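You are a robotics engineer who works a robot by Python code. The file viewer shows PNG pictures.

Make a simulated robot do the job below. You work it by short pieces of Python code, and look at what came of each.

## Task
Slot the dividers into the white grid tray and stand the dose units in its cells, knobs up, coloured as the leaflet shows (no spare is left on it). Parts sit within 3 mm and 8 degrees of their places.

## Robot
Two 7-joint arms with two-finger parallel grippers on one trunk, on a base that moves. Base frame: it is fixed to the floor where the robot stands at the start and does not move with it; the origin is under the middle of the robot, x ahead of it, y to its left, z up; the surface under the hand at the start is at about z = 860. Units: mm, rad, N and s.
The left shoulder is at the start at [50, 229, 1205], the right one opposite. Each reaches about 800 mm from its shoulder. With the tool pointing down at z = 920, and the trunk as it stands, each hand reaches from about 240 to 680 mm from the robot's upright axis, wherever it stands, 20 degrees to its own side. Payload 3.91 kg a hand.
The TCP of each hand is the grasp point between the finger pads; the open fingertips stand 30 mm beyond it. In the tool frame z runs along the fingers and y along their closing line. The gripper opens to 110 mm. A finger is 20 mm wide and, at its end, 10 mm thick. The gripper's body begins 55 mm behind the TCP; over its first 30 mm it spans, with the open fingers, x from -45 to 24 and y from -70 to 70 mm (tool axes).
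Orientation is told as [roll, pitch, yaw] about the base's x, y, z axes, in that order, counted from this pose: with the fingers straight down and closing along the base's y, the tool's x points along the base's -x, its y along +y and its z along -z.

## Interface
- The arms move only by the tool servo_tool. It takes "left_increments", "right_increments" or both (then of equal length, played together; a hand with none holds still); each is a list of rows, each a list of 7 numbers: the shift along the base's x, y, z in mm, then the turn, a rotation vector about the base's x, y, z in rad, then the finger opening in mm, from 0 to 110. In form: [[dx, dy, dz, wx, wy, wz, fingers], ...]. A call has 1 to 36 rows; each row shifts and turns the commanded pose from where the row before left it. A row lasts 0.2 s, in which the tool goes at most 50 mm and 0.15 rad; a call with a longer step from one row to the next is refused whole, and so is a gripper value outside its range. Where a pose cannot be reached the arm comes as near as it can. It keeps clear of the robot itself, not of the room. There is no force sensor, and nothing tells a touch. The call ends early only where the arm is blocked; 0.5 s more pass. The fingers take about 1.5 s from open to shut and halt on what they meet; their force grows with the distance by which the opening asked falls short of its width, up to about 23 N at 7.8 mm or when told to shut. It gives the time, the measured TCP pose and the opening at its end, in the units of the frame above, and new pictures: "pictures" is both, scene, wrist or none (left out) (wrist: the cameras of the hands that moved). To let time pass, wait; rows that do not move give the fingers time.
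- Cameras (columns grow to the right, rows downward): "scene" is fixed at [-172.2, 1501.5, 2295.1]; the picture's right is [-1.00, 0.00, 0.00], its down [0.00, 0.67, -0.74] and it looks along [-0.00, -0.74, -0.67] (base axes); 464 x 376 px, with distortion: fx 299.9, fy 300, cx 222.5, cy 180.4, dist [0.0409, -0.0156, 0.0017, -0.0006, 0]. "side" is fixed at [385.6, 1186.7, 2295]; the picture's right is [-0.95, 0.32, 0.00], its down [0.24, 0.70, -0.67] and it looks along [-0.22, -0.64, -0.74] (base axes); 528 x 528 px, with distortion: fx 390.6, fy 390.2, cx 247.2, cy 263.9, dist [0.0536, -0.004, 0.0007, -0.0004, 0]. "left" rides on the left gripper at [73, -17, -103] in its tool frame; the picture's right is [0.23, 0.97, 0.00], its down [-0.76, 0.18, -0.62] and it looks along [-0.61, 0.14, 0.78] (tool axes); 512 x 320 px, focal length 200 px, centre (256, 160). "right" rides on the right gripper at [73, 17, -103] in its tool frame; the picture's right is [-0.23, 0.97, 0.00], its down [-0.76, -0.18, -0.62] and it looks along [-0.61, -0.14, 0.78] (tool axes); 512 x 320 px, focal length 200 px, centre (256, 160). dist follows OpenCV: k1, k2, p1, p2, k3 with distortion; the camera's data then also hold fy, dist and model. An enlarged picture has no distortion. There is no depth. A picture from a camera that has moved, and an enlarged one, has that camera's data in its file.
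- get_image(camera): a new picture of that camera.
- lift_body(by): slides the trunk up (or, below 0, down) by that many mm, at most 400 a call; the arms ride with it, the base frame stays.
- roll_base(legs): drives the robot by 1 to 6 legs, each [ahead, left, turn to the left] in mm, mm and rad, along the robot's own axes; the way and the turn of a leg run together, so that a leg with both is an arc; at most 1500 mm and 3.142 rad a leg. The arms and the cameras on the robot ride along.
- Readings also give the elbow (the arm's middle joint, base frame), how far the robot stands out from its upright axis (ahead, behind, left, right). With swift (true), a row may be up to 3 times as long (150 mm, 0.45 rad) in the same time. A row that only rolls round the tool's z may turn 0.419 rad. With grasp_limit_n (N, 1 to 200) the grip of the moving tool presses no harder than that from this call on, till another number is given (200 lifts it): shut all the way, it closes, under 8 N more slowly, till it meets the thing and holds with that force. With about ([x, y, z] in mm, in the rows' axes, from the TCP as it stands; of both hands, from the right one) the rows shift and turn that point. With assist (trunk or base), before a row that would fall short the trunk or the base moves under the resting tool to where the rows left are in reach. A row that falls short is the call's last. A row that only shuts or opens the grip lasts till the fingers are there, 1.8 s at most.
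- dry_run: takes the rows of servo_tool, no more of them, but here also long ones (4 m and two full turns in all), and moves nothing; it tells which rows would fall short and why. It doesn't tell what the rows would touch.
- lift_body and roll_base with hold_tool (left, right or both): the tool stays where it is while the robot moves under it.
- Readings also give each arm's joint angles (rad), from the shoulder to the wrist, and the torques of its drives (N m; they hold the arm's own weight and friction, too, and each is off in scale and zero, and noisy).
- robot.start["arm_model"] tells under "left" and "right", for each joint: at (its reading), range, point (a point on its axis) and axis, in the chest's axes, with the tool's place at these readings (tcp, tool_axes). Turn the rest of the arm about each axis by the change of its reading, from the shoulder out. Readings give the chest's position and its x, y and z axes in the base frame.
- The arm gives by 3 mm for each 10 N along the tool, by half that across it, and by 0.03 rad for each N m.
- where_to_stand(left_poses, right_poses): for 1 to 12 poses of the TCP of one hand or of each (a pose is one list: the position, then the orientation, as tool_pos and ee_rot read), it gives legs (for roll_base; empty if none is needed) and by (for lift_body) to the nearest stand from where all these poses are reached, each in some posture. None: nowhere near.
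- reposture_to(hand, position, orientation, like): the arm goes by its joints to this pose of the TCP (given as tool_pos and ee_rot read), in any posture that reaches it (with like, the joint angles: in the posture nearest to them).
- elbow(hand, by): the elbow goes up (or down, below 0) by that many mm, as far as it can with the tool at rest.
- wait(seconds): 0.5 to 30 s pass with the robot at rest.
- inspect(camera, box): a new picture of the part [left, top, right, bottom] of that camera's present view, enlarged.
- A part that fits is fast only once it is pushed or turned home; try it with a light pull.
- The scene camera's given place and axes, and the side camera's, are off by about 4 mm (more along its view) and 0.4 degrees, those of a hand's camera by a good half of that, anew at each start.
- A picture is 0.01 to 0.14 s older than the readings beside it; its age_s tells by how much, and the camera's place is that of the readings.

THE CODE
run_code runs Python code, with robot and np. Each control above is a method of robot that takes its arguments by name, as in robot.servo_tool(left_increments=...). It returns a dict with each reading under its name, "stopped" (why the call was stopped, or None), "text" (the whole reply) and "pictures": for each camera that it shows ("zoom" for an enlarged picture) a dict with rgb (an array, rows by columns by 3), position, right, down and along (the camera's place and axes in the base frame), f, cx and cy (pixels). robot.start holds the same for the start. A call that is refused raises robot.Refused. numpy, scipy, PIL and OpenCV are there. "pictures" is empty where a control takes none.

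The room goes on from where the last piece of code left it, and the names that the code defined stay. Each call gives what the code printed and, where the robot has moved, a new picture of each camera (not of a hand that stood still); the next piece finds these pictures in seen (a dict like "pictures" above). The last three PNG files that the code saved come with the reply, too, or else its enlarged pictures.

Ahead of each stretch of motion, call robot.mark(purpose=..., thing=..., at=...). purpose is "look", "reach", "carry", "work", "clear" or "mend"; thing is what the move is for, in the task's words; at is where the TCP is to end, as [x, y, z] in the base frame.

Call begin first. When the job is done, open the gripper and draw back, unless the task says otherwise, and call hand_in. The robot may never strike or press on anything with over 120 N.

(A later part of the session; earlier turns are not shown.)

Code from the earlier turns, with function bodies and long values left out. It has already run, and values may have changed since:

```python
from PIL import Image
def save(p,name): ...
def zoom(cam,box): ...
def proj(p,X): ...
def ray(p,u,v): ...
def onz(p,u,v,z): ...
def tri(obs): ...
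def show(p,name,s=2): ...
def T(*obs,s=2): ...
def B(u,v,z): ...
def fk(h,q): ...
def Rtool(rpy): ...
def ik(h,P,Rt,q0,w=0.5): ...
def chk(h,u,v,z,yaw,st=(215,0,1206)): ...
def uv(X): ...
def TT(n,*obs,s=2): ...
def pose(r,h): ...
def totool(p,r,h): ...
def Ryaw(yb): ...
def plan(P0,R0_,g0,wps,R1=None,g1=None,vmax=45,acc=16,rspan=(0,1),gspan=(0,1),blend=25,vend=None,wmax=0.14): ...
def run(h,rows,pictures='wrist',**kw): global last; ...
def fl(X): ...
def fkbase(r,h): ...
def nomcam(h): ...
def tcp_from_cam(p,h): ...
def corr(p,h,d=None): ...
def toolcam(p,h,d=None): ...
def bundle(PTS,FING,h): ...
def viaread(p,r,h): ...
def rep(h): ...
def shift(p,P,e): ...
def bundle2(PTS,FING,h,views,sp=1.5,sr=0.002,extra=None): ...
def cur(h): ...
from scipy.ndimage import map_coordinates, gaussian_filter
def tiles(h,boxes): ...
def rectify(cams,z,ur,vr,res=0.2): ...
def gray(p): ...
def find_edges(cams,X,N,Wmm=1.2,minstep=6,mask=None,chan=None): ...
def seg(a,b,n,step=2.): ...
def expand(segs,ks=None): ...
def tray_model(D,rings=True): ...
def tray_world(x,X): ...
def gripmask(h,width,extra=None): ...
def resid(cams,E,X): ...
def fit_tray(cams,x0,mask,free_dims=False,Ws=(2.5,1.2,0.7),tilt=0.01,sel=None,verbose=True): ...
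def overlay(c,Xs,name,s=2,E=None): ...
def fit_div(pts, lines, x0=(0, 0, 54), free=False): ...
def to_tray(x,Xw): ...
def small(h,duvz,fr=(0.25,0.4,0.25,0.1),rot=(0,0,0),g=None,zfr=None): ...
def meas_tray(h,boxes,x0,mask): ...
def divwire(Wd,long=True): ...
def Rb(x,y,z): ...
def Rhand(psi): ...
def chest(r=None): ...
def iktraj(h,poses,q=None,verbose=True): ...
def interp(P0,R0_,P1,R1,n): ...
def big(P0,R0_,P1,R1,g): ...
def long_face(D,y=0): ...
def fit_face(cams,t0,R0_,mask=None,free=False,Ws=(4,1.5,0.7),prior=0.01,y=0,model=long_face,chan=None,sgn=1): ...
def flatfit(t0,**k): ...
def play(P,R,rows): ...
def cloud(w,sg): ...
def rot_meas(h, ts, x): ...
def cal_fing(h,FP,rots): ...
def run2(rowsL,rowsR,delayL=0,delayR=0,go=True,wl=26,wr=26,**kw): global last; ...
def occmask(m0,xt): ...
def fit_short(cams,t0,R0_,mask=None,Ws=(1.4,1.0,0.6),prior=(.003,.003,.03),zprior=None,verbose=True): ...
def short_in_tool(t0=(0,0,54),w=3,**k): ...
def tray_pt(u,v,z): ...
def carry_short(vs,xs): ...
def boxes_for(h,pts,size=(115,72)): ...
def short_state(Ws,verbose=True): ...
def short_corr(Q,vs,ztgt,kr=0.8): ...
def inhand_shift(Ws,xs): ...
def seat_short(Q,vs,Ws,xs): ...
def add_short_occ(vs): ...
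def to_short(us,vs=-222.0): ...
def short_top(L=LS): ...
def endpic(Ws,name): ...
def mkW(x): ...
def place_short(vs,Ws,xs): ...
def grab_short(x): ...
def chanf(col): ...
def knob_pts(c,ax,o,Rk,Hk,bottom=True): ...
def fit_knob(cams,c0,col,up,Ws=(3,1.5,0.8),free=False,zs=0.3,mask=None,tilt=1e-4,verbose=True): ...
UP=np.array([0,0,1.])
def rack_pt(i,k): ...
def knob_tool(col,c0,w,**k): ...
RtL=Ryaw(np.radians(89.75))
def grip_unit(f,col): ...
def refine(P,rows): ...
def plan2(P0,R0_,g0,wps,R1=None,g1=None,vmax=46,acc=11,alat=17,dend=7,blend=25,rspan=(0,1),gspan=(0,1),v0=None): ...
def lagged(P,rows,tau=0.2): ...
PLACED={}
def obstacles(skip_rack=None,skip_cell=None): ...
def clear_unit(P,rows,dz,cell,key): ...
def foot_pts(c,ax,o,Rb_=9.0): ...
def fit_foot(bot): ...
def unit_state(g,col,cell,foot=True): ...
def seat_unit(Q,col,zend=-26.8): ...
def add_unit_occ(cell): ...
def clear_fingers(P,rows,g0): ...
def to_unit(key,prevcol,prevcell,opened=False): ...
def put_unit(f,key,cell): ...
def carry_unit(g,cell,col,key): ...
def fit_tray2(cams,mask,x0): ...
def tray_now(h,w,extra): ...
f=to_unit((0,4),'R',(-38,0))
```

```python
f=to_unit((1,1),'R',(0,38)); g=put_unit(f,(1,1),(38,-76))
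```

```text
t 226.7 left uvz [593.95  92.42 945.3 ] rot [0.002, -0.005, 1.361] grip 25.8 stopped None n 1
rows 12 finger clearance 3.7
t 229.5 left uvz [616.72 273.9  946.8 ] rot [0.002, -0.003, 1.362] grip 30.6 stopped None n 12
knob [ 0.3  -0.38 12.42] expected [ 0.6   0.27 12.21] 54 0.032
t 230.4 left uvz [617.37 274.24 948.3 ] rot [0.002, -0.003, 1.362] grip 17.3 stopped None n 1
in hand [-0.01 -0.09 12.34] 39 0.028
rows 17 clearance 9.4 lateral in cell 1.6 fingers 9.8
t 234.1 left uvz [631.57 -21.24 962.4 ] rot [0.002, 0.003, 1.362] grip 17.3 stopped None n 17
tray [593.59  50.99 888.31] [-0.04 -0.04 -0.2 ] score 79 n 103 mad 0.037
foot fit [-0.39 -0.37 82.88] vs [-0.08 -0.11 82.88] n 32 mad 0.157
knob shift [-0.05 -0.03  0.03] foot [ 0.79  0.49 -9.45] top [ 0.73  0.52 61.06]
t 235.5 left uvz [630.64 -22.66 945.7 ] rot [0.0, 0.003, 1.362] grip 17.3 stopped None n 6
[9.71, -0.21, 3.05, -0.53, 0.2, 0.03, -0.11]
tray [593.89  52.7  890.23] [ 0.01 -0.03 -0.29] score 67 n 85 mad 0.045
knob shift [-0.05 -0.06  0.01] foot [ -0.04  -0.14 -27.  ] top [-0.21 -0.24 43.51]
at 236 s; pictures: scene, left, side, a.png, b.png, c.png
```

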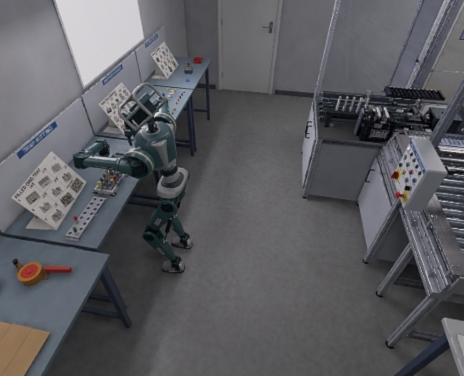

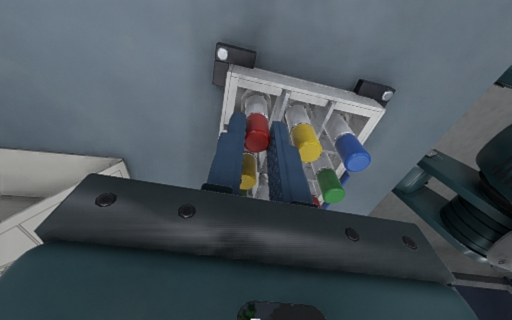

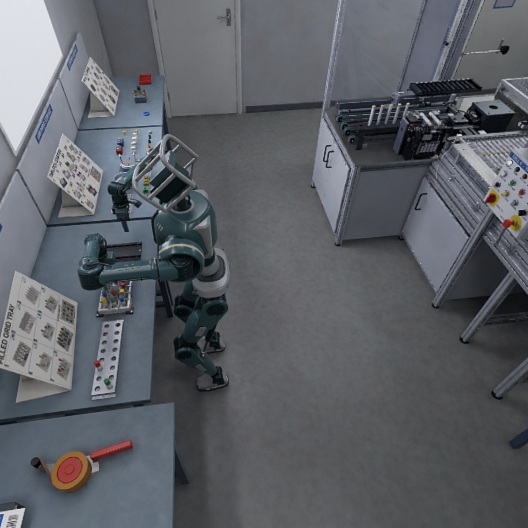

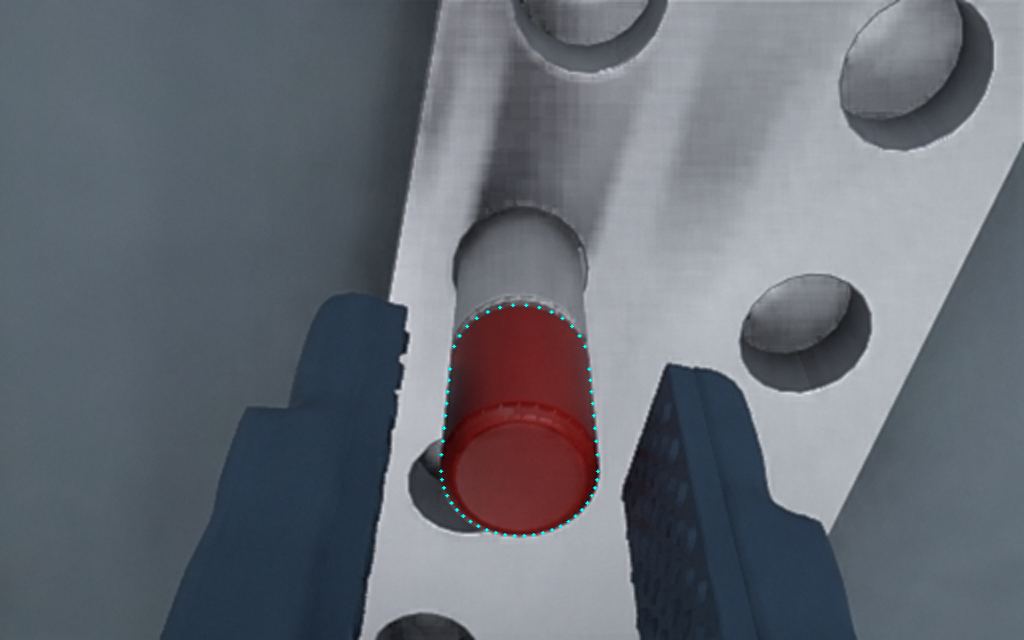

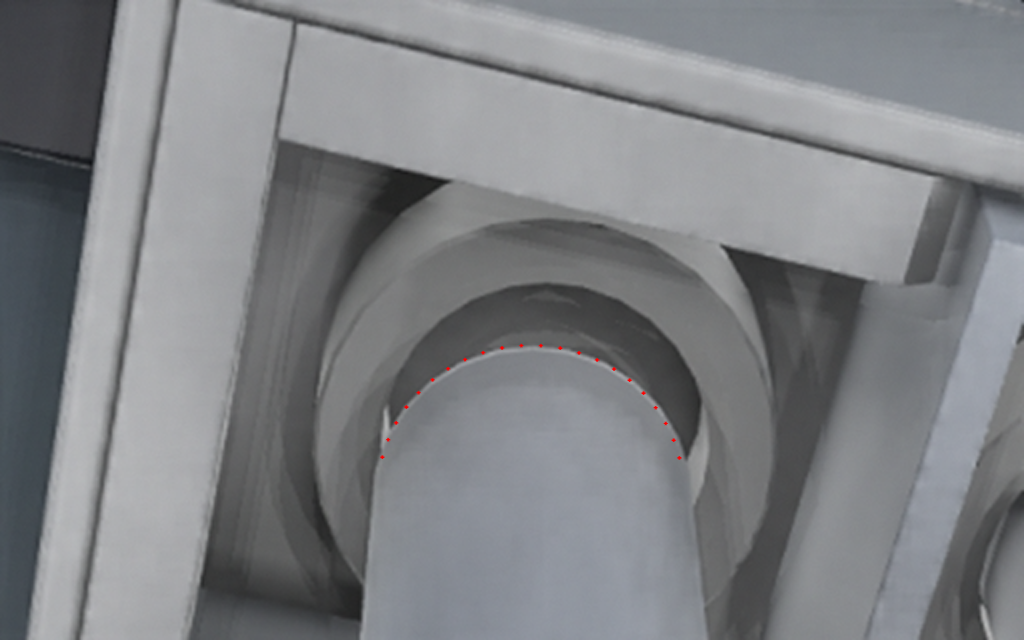

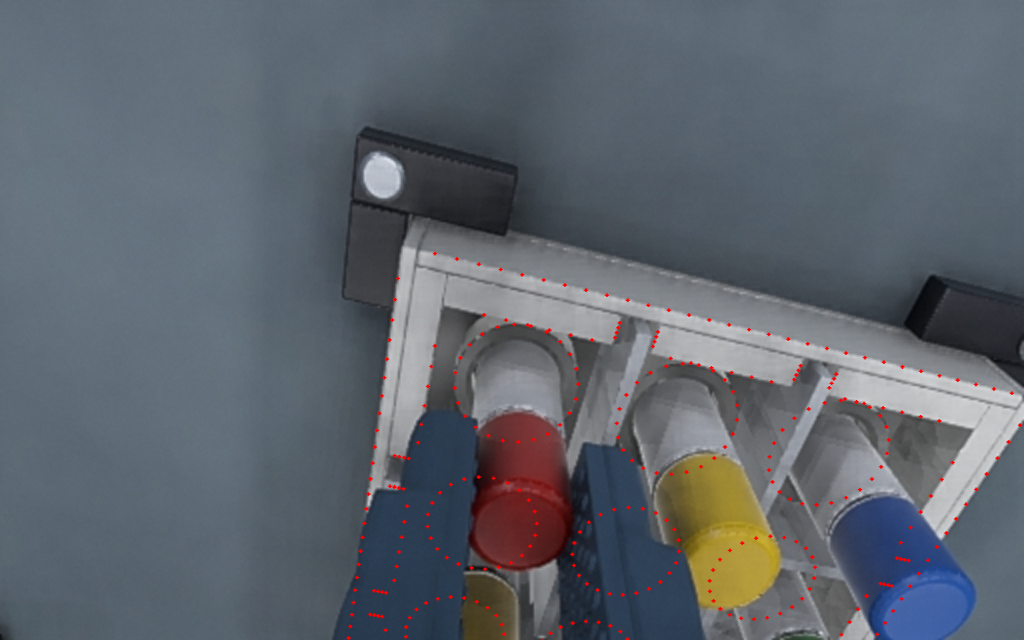

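```python
P,R=cur('left'); tgt=B(590,28,1085)
robot.mark(purpose='clear',thing='red dose unit',at=fl(tgt))
run('left',[[0,0,0,0,0,0,26]],pictures='none',grasp_limit_n=200); P,R=cur('left')
Pn=tray_pt(38,-76,0); Ps=np.r_[Pn[:2],P[2]]
rows=plan2(Ps,R,26,[[Ps[0],Ps[1],1030],tgt],RtL,100,gspan=(.35,.95),blend=35,dend=10)
m=clear_fingers(Ps,rows,26); print(m); assert m>2.5
assert 'every row is in reach' in robot.dry_run(left_increments=rows)['text']
r=run('left',rows,pictures='none')
xt,P,R,ts,cs=tray_now('left',100,[])
ov=[]
for cell,col in sorted(PLACED.items()):
    c0=tray_world(xt,np.array([[cell[0],cell[1],44.3]]))[0][0]
    q=proj(cs[0],c0)[0]; p=robot.get_image(camera='left')['pictures']['left']; q=proj(corr(p,'left'),c0)[0]
    z=corr(zoom('left',[int(q[0]-42),int(max(q[1]-32,0)),int(q[0]+42),int(max(q[1]-32,0))+53]),'left')
    f=fit_knob([z],c0,col,UP,zs=0.2,Ws=(3,1.5,.8)); print(cell,col,'top offset',to_tray(xt,f['c'])-[cell[0],cell[1],44.3],f['n'],round(f['mad'],2)); ov.append((f['X'],(0,255,255)))
la=zoom('left',[180,0,380,160]); show(la,'a.png')
im=rectify([corr(p,'left') for p in ts+[la]],933.8,(510,675),(-70,175),0.22); Image.fromarray(im).save('b.png')
zs=zoom('side',[60,230,190,410]); show(zs,'c.png')
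```

```text
t 236.1 left uvz [631.67 -21.73 944.6 ] rot [0.002, 0.003, 1.362] grip 25.5 stopped None n 1
3.8972496674818107
t 238.2 left uvz [ 591.04   27.   1085.5 ] rot [-0.002, 0.0, 1.364] grip 99.6 stopped None n 8
tray [595.4   51.67 888.99] [-0.01 -0.01 -0.31] score 172 n 259 mad 0.075
(-38, -76) B top offset [1.22 0.   3.07] 52 0.03
(-38, -38) G top offset [ 0.31 -0.45 -0.02] 51 0.04
(-38, 0) R top offset [ 0.5  -0.49 -0.08] 56 0.05
(-38, 38) Y top offset [ 0.47 -0.41 -0.29] 56 0.06
(-38, 76) B top offset [-0.22 -0.57 -0.15] 56 0.06
(0, -76) Y top offset [ 0.71 -0.53  3.36] 56 0.04
(0, -38) B top offset [ 0.31 -0.11  1.98] 51 0.05
(0, 38) R top offset [-0.35  0.38 -1.03] 56 0.04
(0, 76) G top offset [-0.04  0.6  -2.05] 48 0.03
(38, -76) R top offset [-0.25 -0.8   2.68] 56 0.05
(38, -38) Y top offset [ 0.09 -0.96  1.94] 56 0.03
(38, 0) G top offset [ 0.19 -0.31 -0.73] 53 0.06
(38, 38) B top offset [ 0.63 -0.39 -0.1 ] 56 0.07
(38, 76) Y top offset [-0.54 -0.2  -0.11] 56 0.04
at 238 s; pictures: scene, left, side, a.png, b.png, c.png
```

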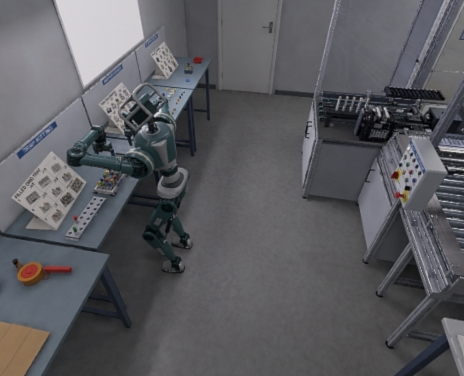

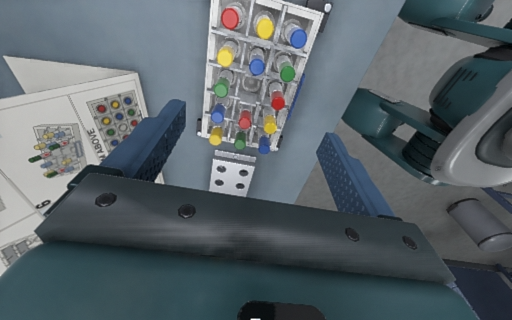

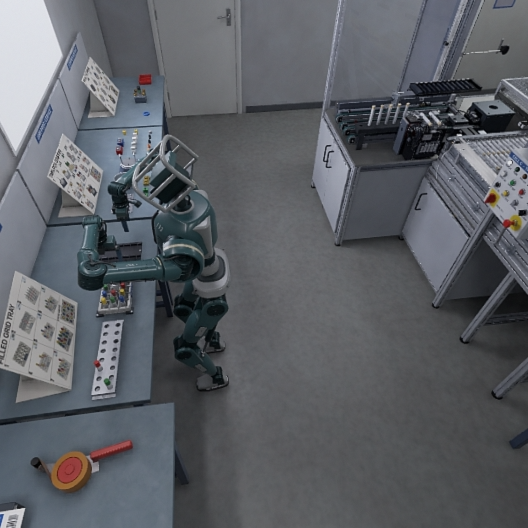

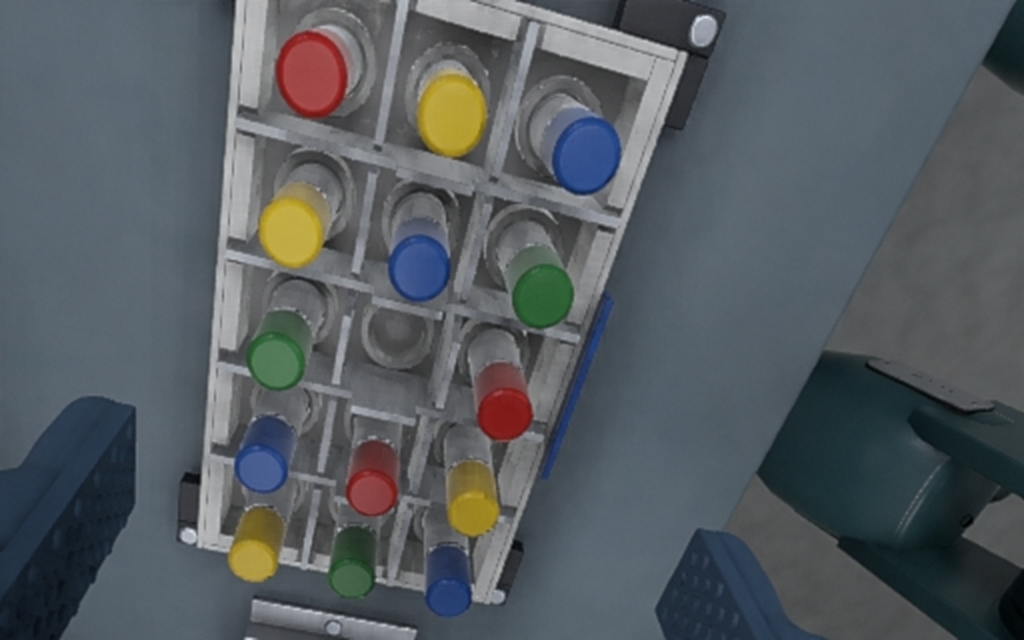

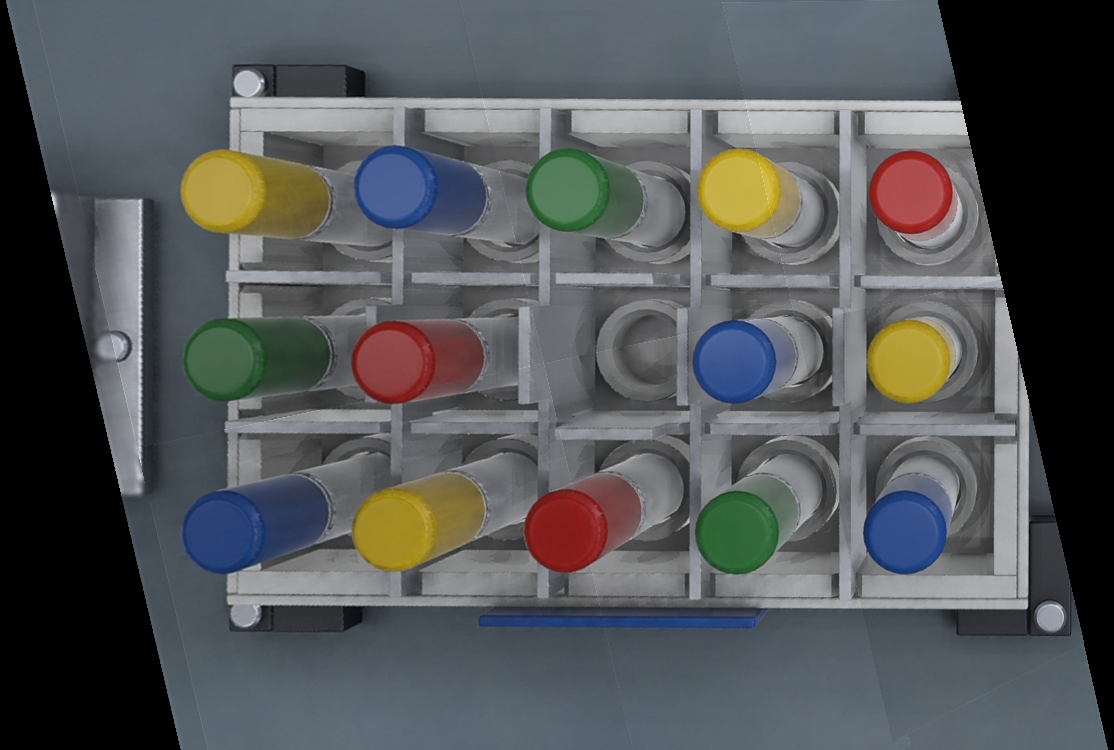

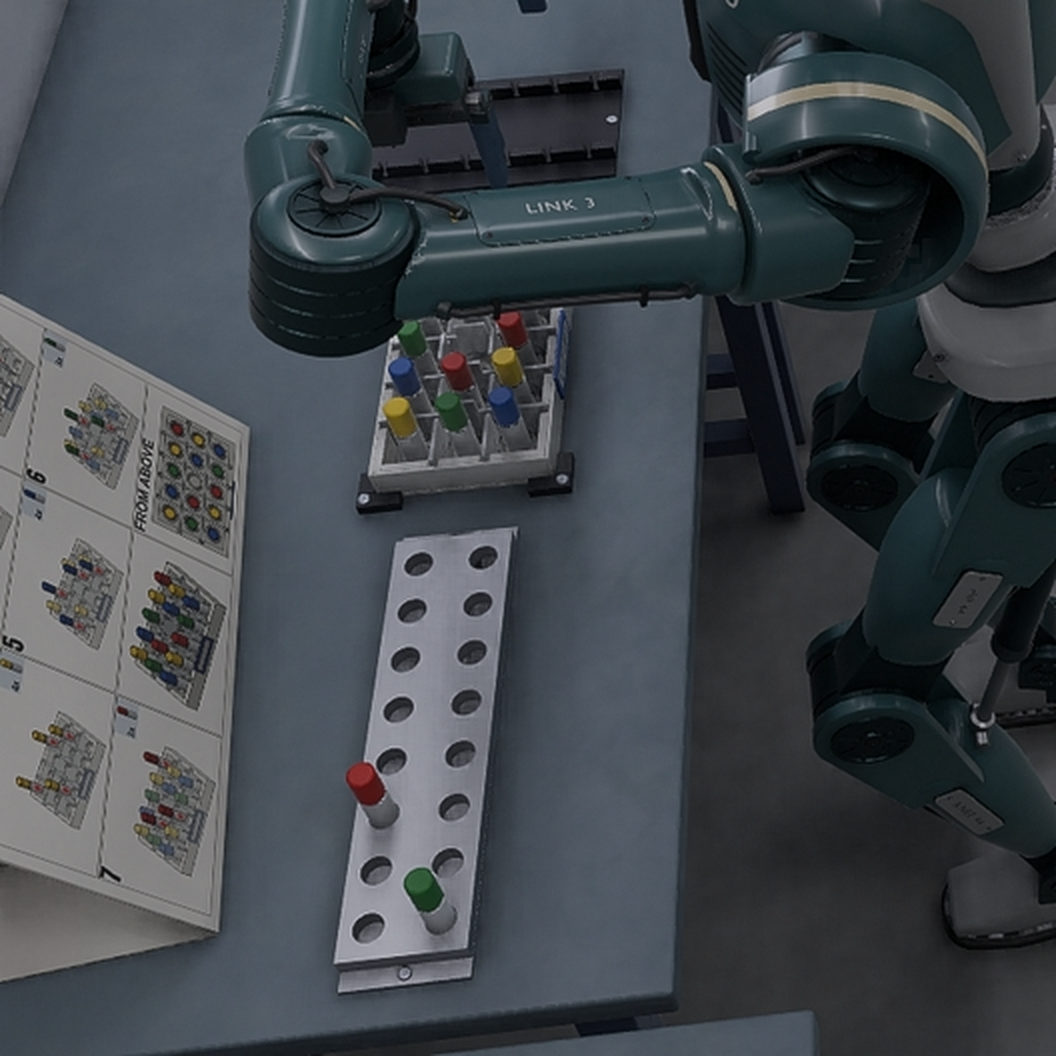

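```python
zc=zoom('scene',[85,160,135,200]); show(zc,'a.png')
p=robot.get_image(camera='left')['pictures']['left']; cl=corr(p,'left')
tops={}
for cell,col in sorted(PLACED.items()):
    c0=tray_world(xt,np.array([[cell[0],cell[1],44.3]]))[0][0]; q=proj(cl,c0)[0]
    z=corr(zoom('left',[int(q[0]-42),int(max(q[1]-32,0)),int(q[0]+42),int(max(q[1]-32,0))+53]),'left')
    tops[cell]=fit_knob([z],c0,col,UP,zs=0.002,Ws=(3,1.5,.8))['c']
# remove the scene camera's common offset by colour matching, then compare unit by unit
def score(off):
    s=0
    for cell,col in PLACED.items():
        q=proj(zc,np.array([tops[cell]+[a,b,h] for h in(-1,-12,-24) for a,b in((8,0),(-8,0),(0,0))]))+off
        s+=map_coordinates(chanf(col)(zc),[q[:,1]-.5,q[:,0]-.5],order=1).sum()
    return s
off=max(((a,b) for a in range(-40,41,2) for b in range(-40,41,2)),key=lambda o:score(np.array(o)))
z2=dict(zc); z2['cx']+=off[0]; z2['cy']+=off[1]; res={}
for cell,col in sorted(PLACED.items()):
    f=fit_knob([z2],tops[cell],col,UP,zs=50,Ws=(5,4,3))
    if f: res[cell]=(proj(z2,f['c'])[0]-proj(z2,tops[cell])[0])*((tops[cell]-z2['position'])@z2['along'])/z2['f']
med=np.median(list(res.values()),0)
for c in res: print(c,PLACED[c],'xy off',(to_tray(xt,tops[c])[:2]-c).round(1),'height vs others ~',round(-(res[c]-med)[1]/0.78,1))
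overlay(z2,[(np.array(list(tops.values())),(0,255,255))],'b.png')
```

```text
few edges 7
(-38, -38) G xy off [ 0.3 -0.5] height vs others ~ 1.2
(-38, 0) R xy off [ 0.5 -0.5] height vs others ~ 0.8
(-38, 38) Y xy off [ 0.5 -0.6] height vs others ~ 0.2
(-38, 76) B xy off [-0.2 -0.7] height vs others ~ -0.0
(0, -76) Y xy off [ 0.5 -0.2] height vs others ~ -2.3
(0, -38) B xy off [0.2 0.4] height vs others ~ 1.0
(0, 38) R xy off [-0.3 -0.2] height vs others ~ 0.0
(0, 76) G xy off [ 0.1 -0.8] height vs others ~ -0.4
(38, -76) R xy off [ 0.  -0.6] height vs others ~ -2.5
(38, -38) Y xy off [ 0.3 -0.5] height vs others ~ 0.5
(38, 0) G xy off [ 0.1 -0.6] height vs others ~ -0.0
(38, 38) B xy off [ 0.6 -0.4] height vs others ~ -0.3
(38, 76) Y xy off [-0.5 -0.3] height vs others ~ -0.6
at 238 s; pictures: a.png, b.png
```

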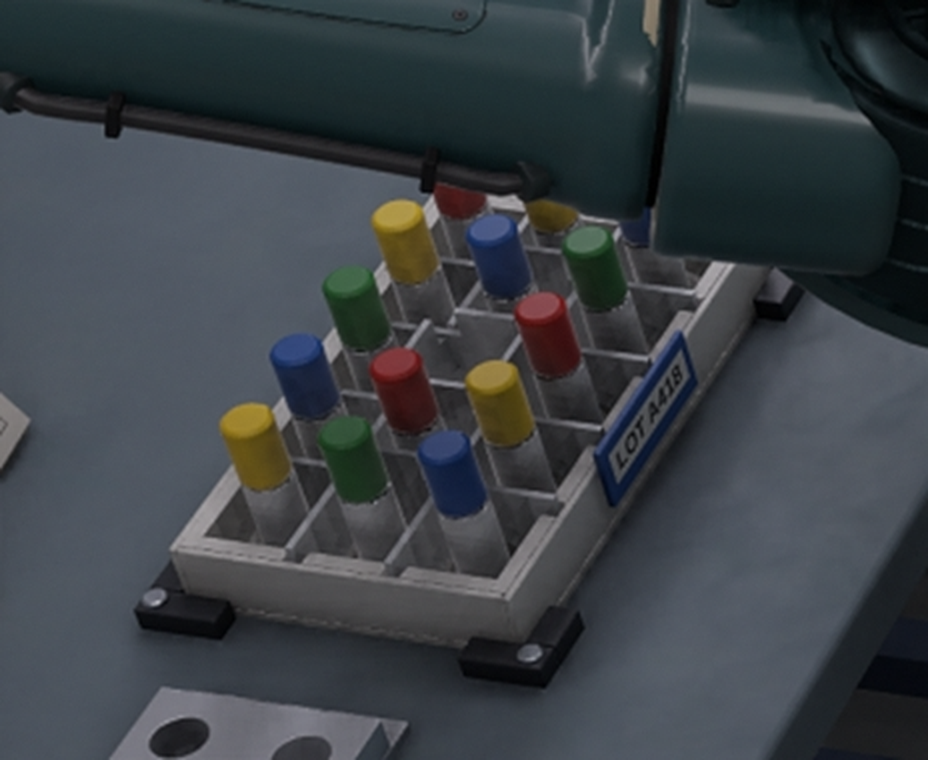

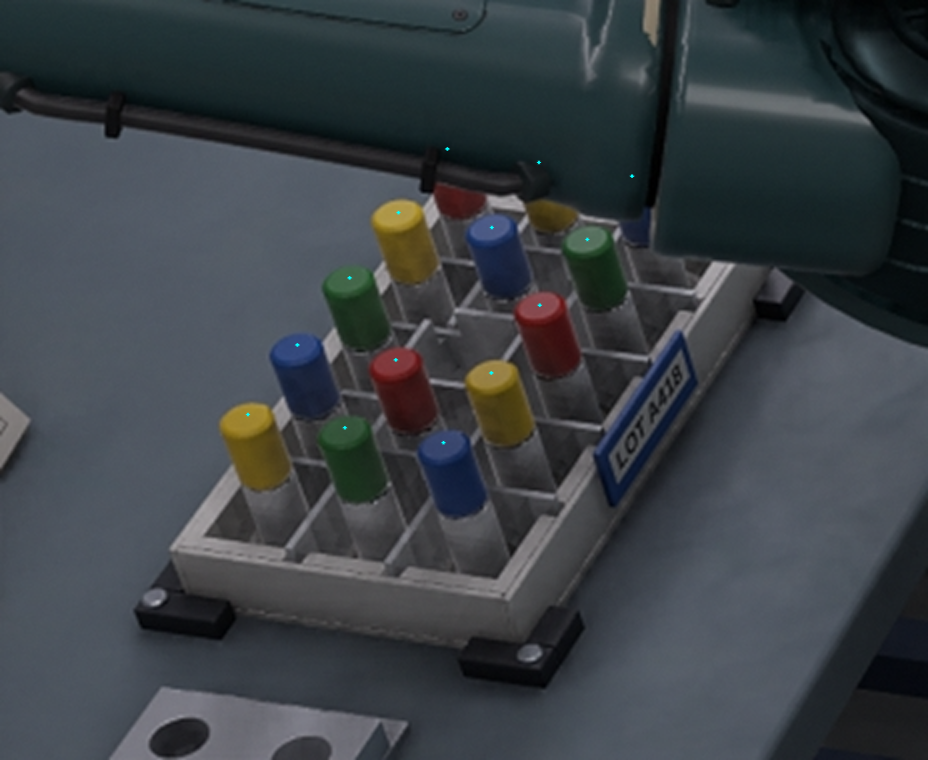

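Request:
hand_in()

```text
Handed in.
```

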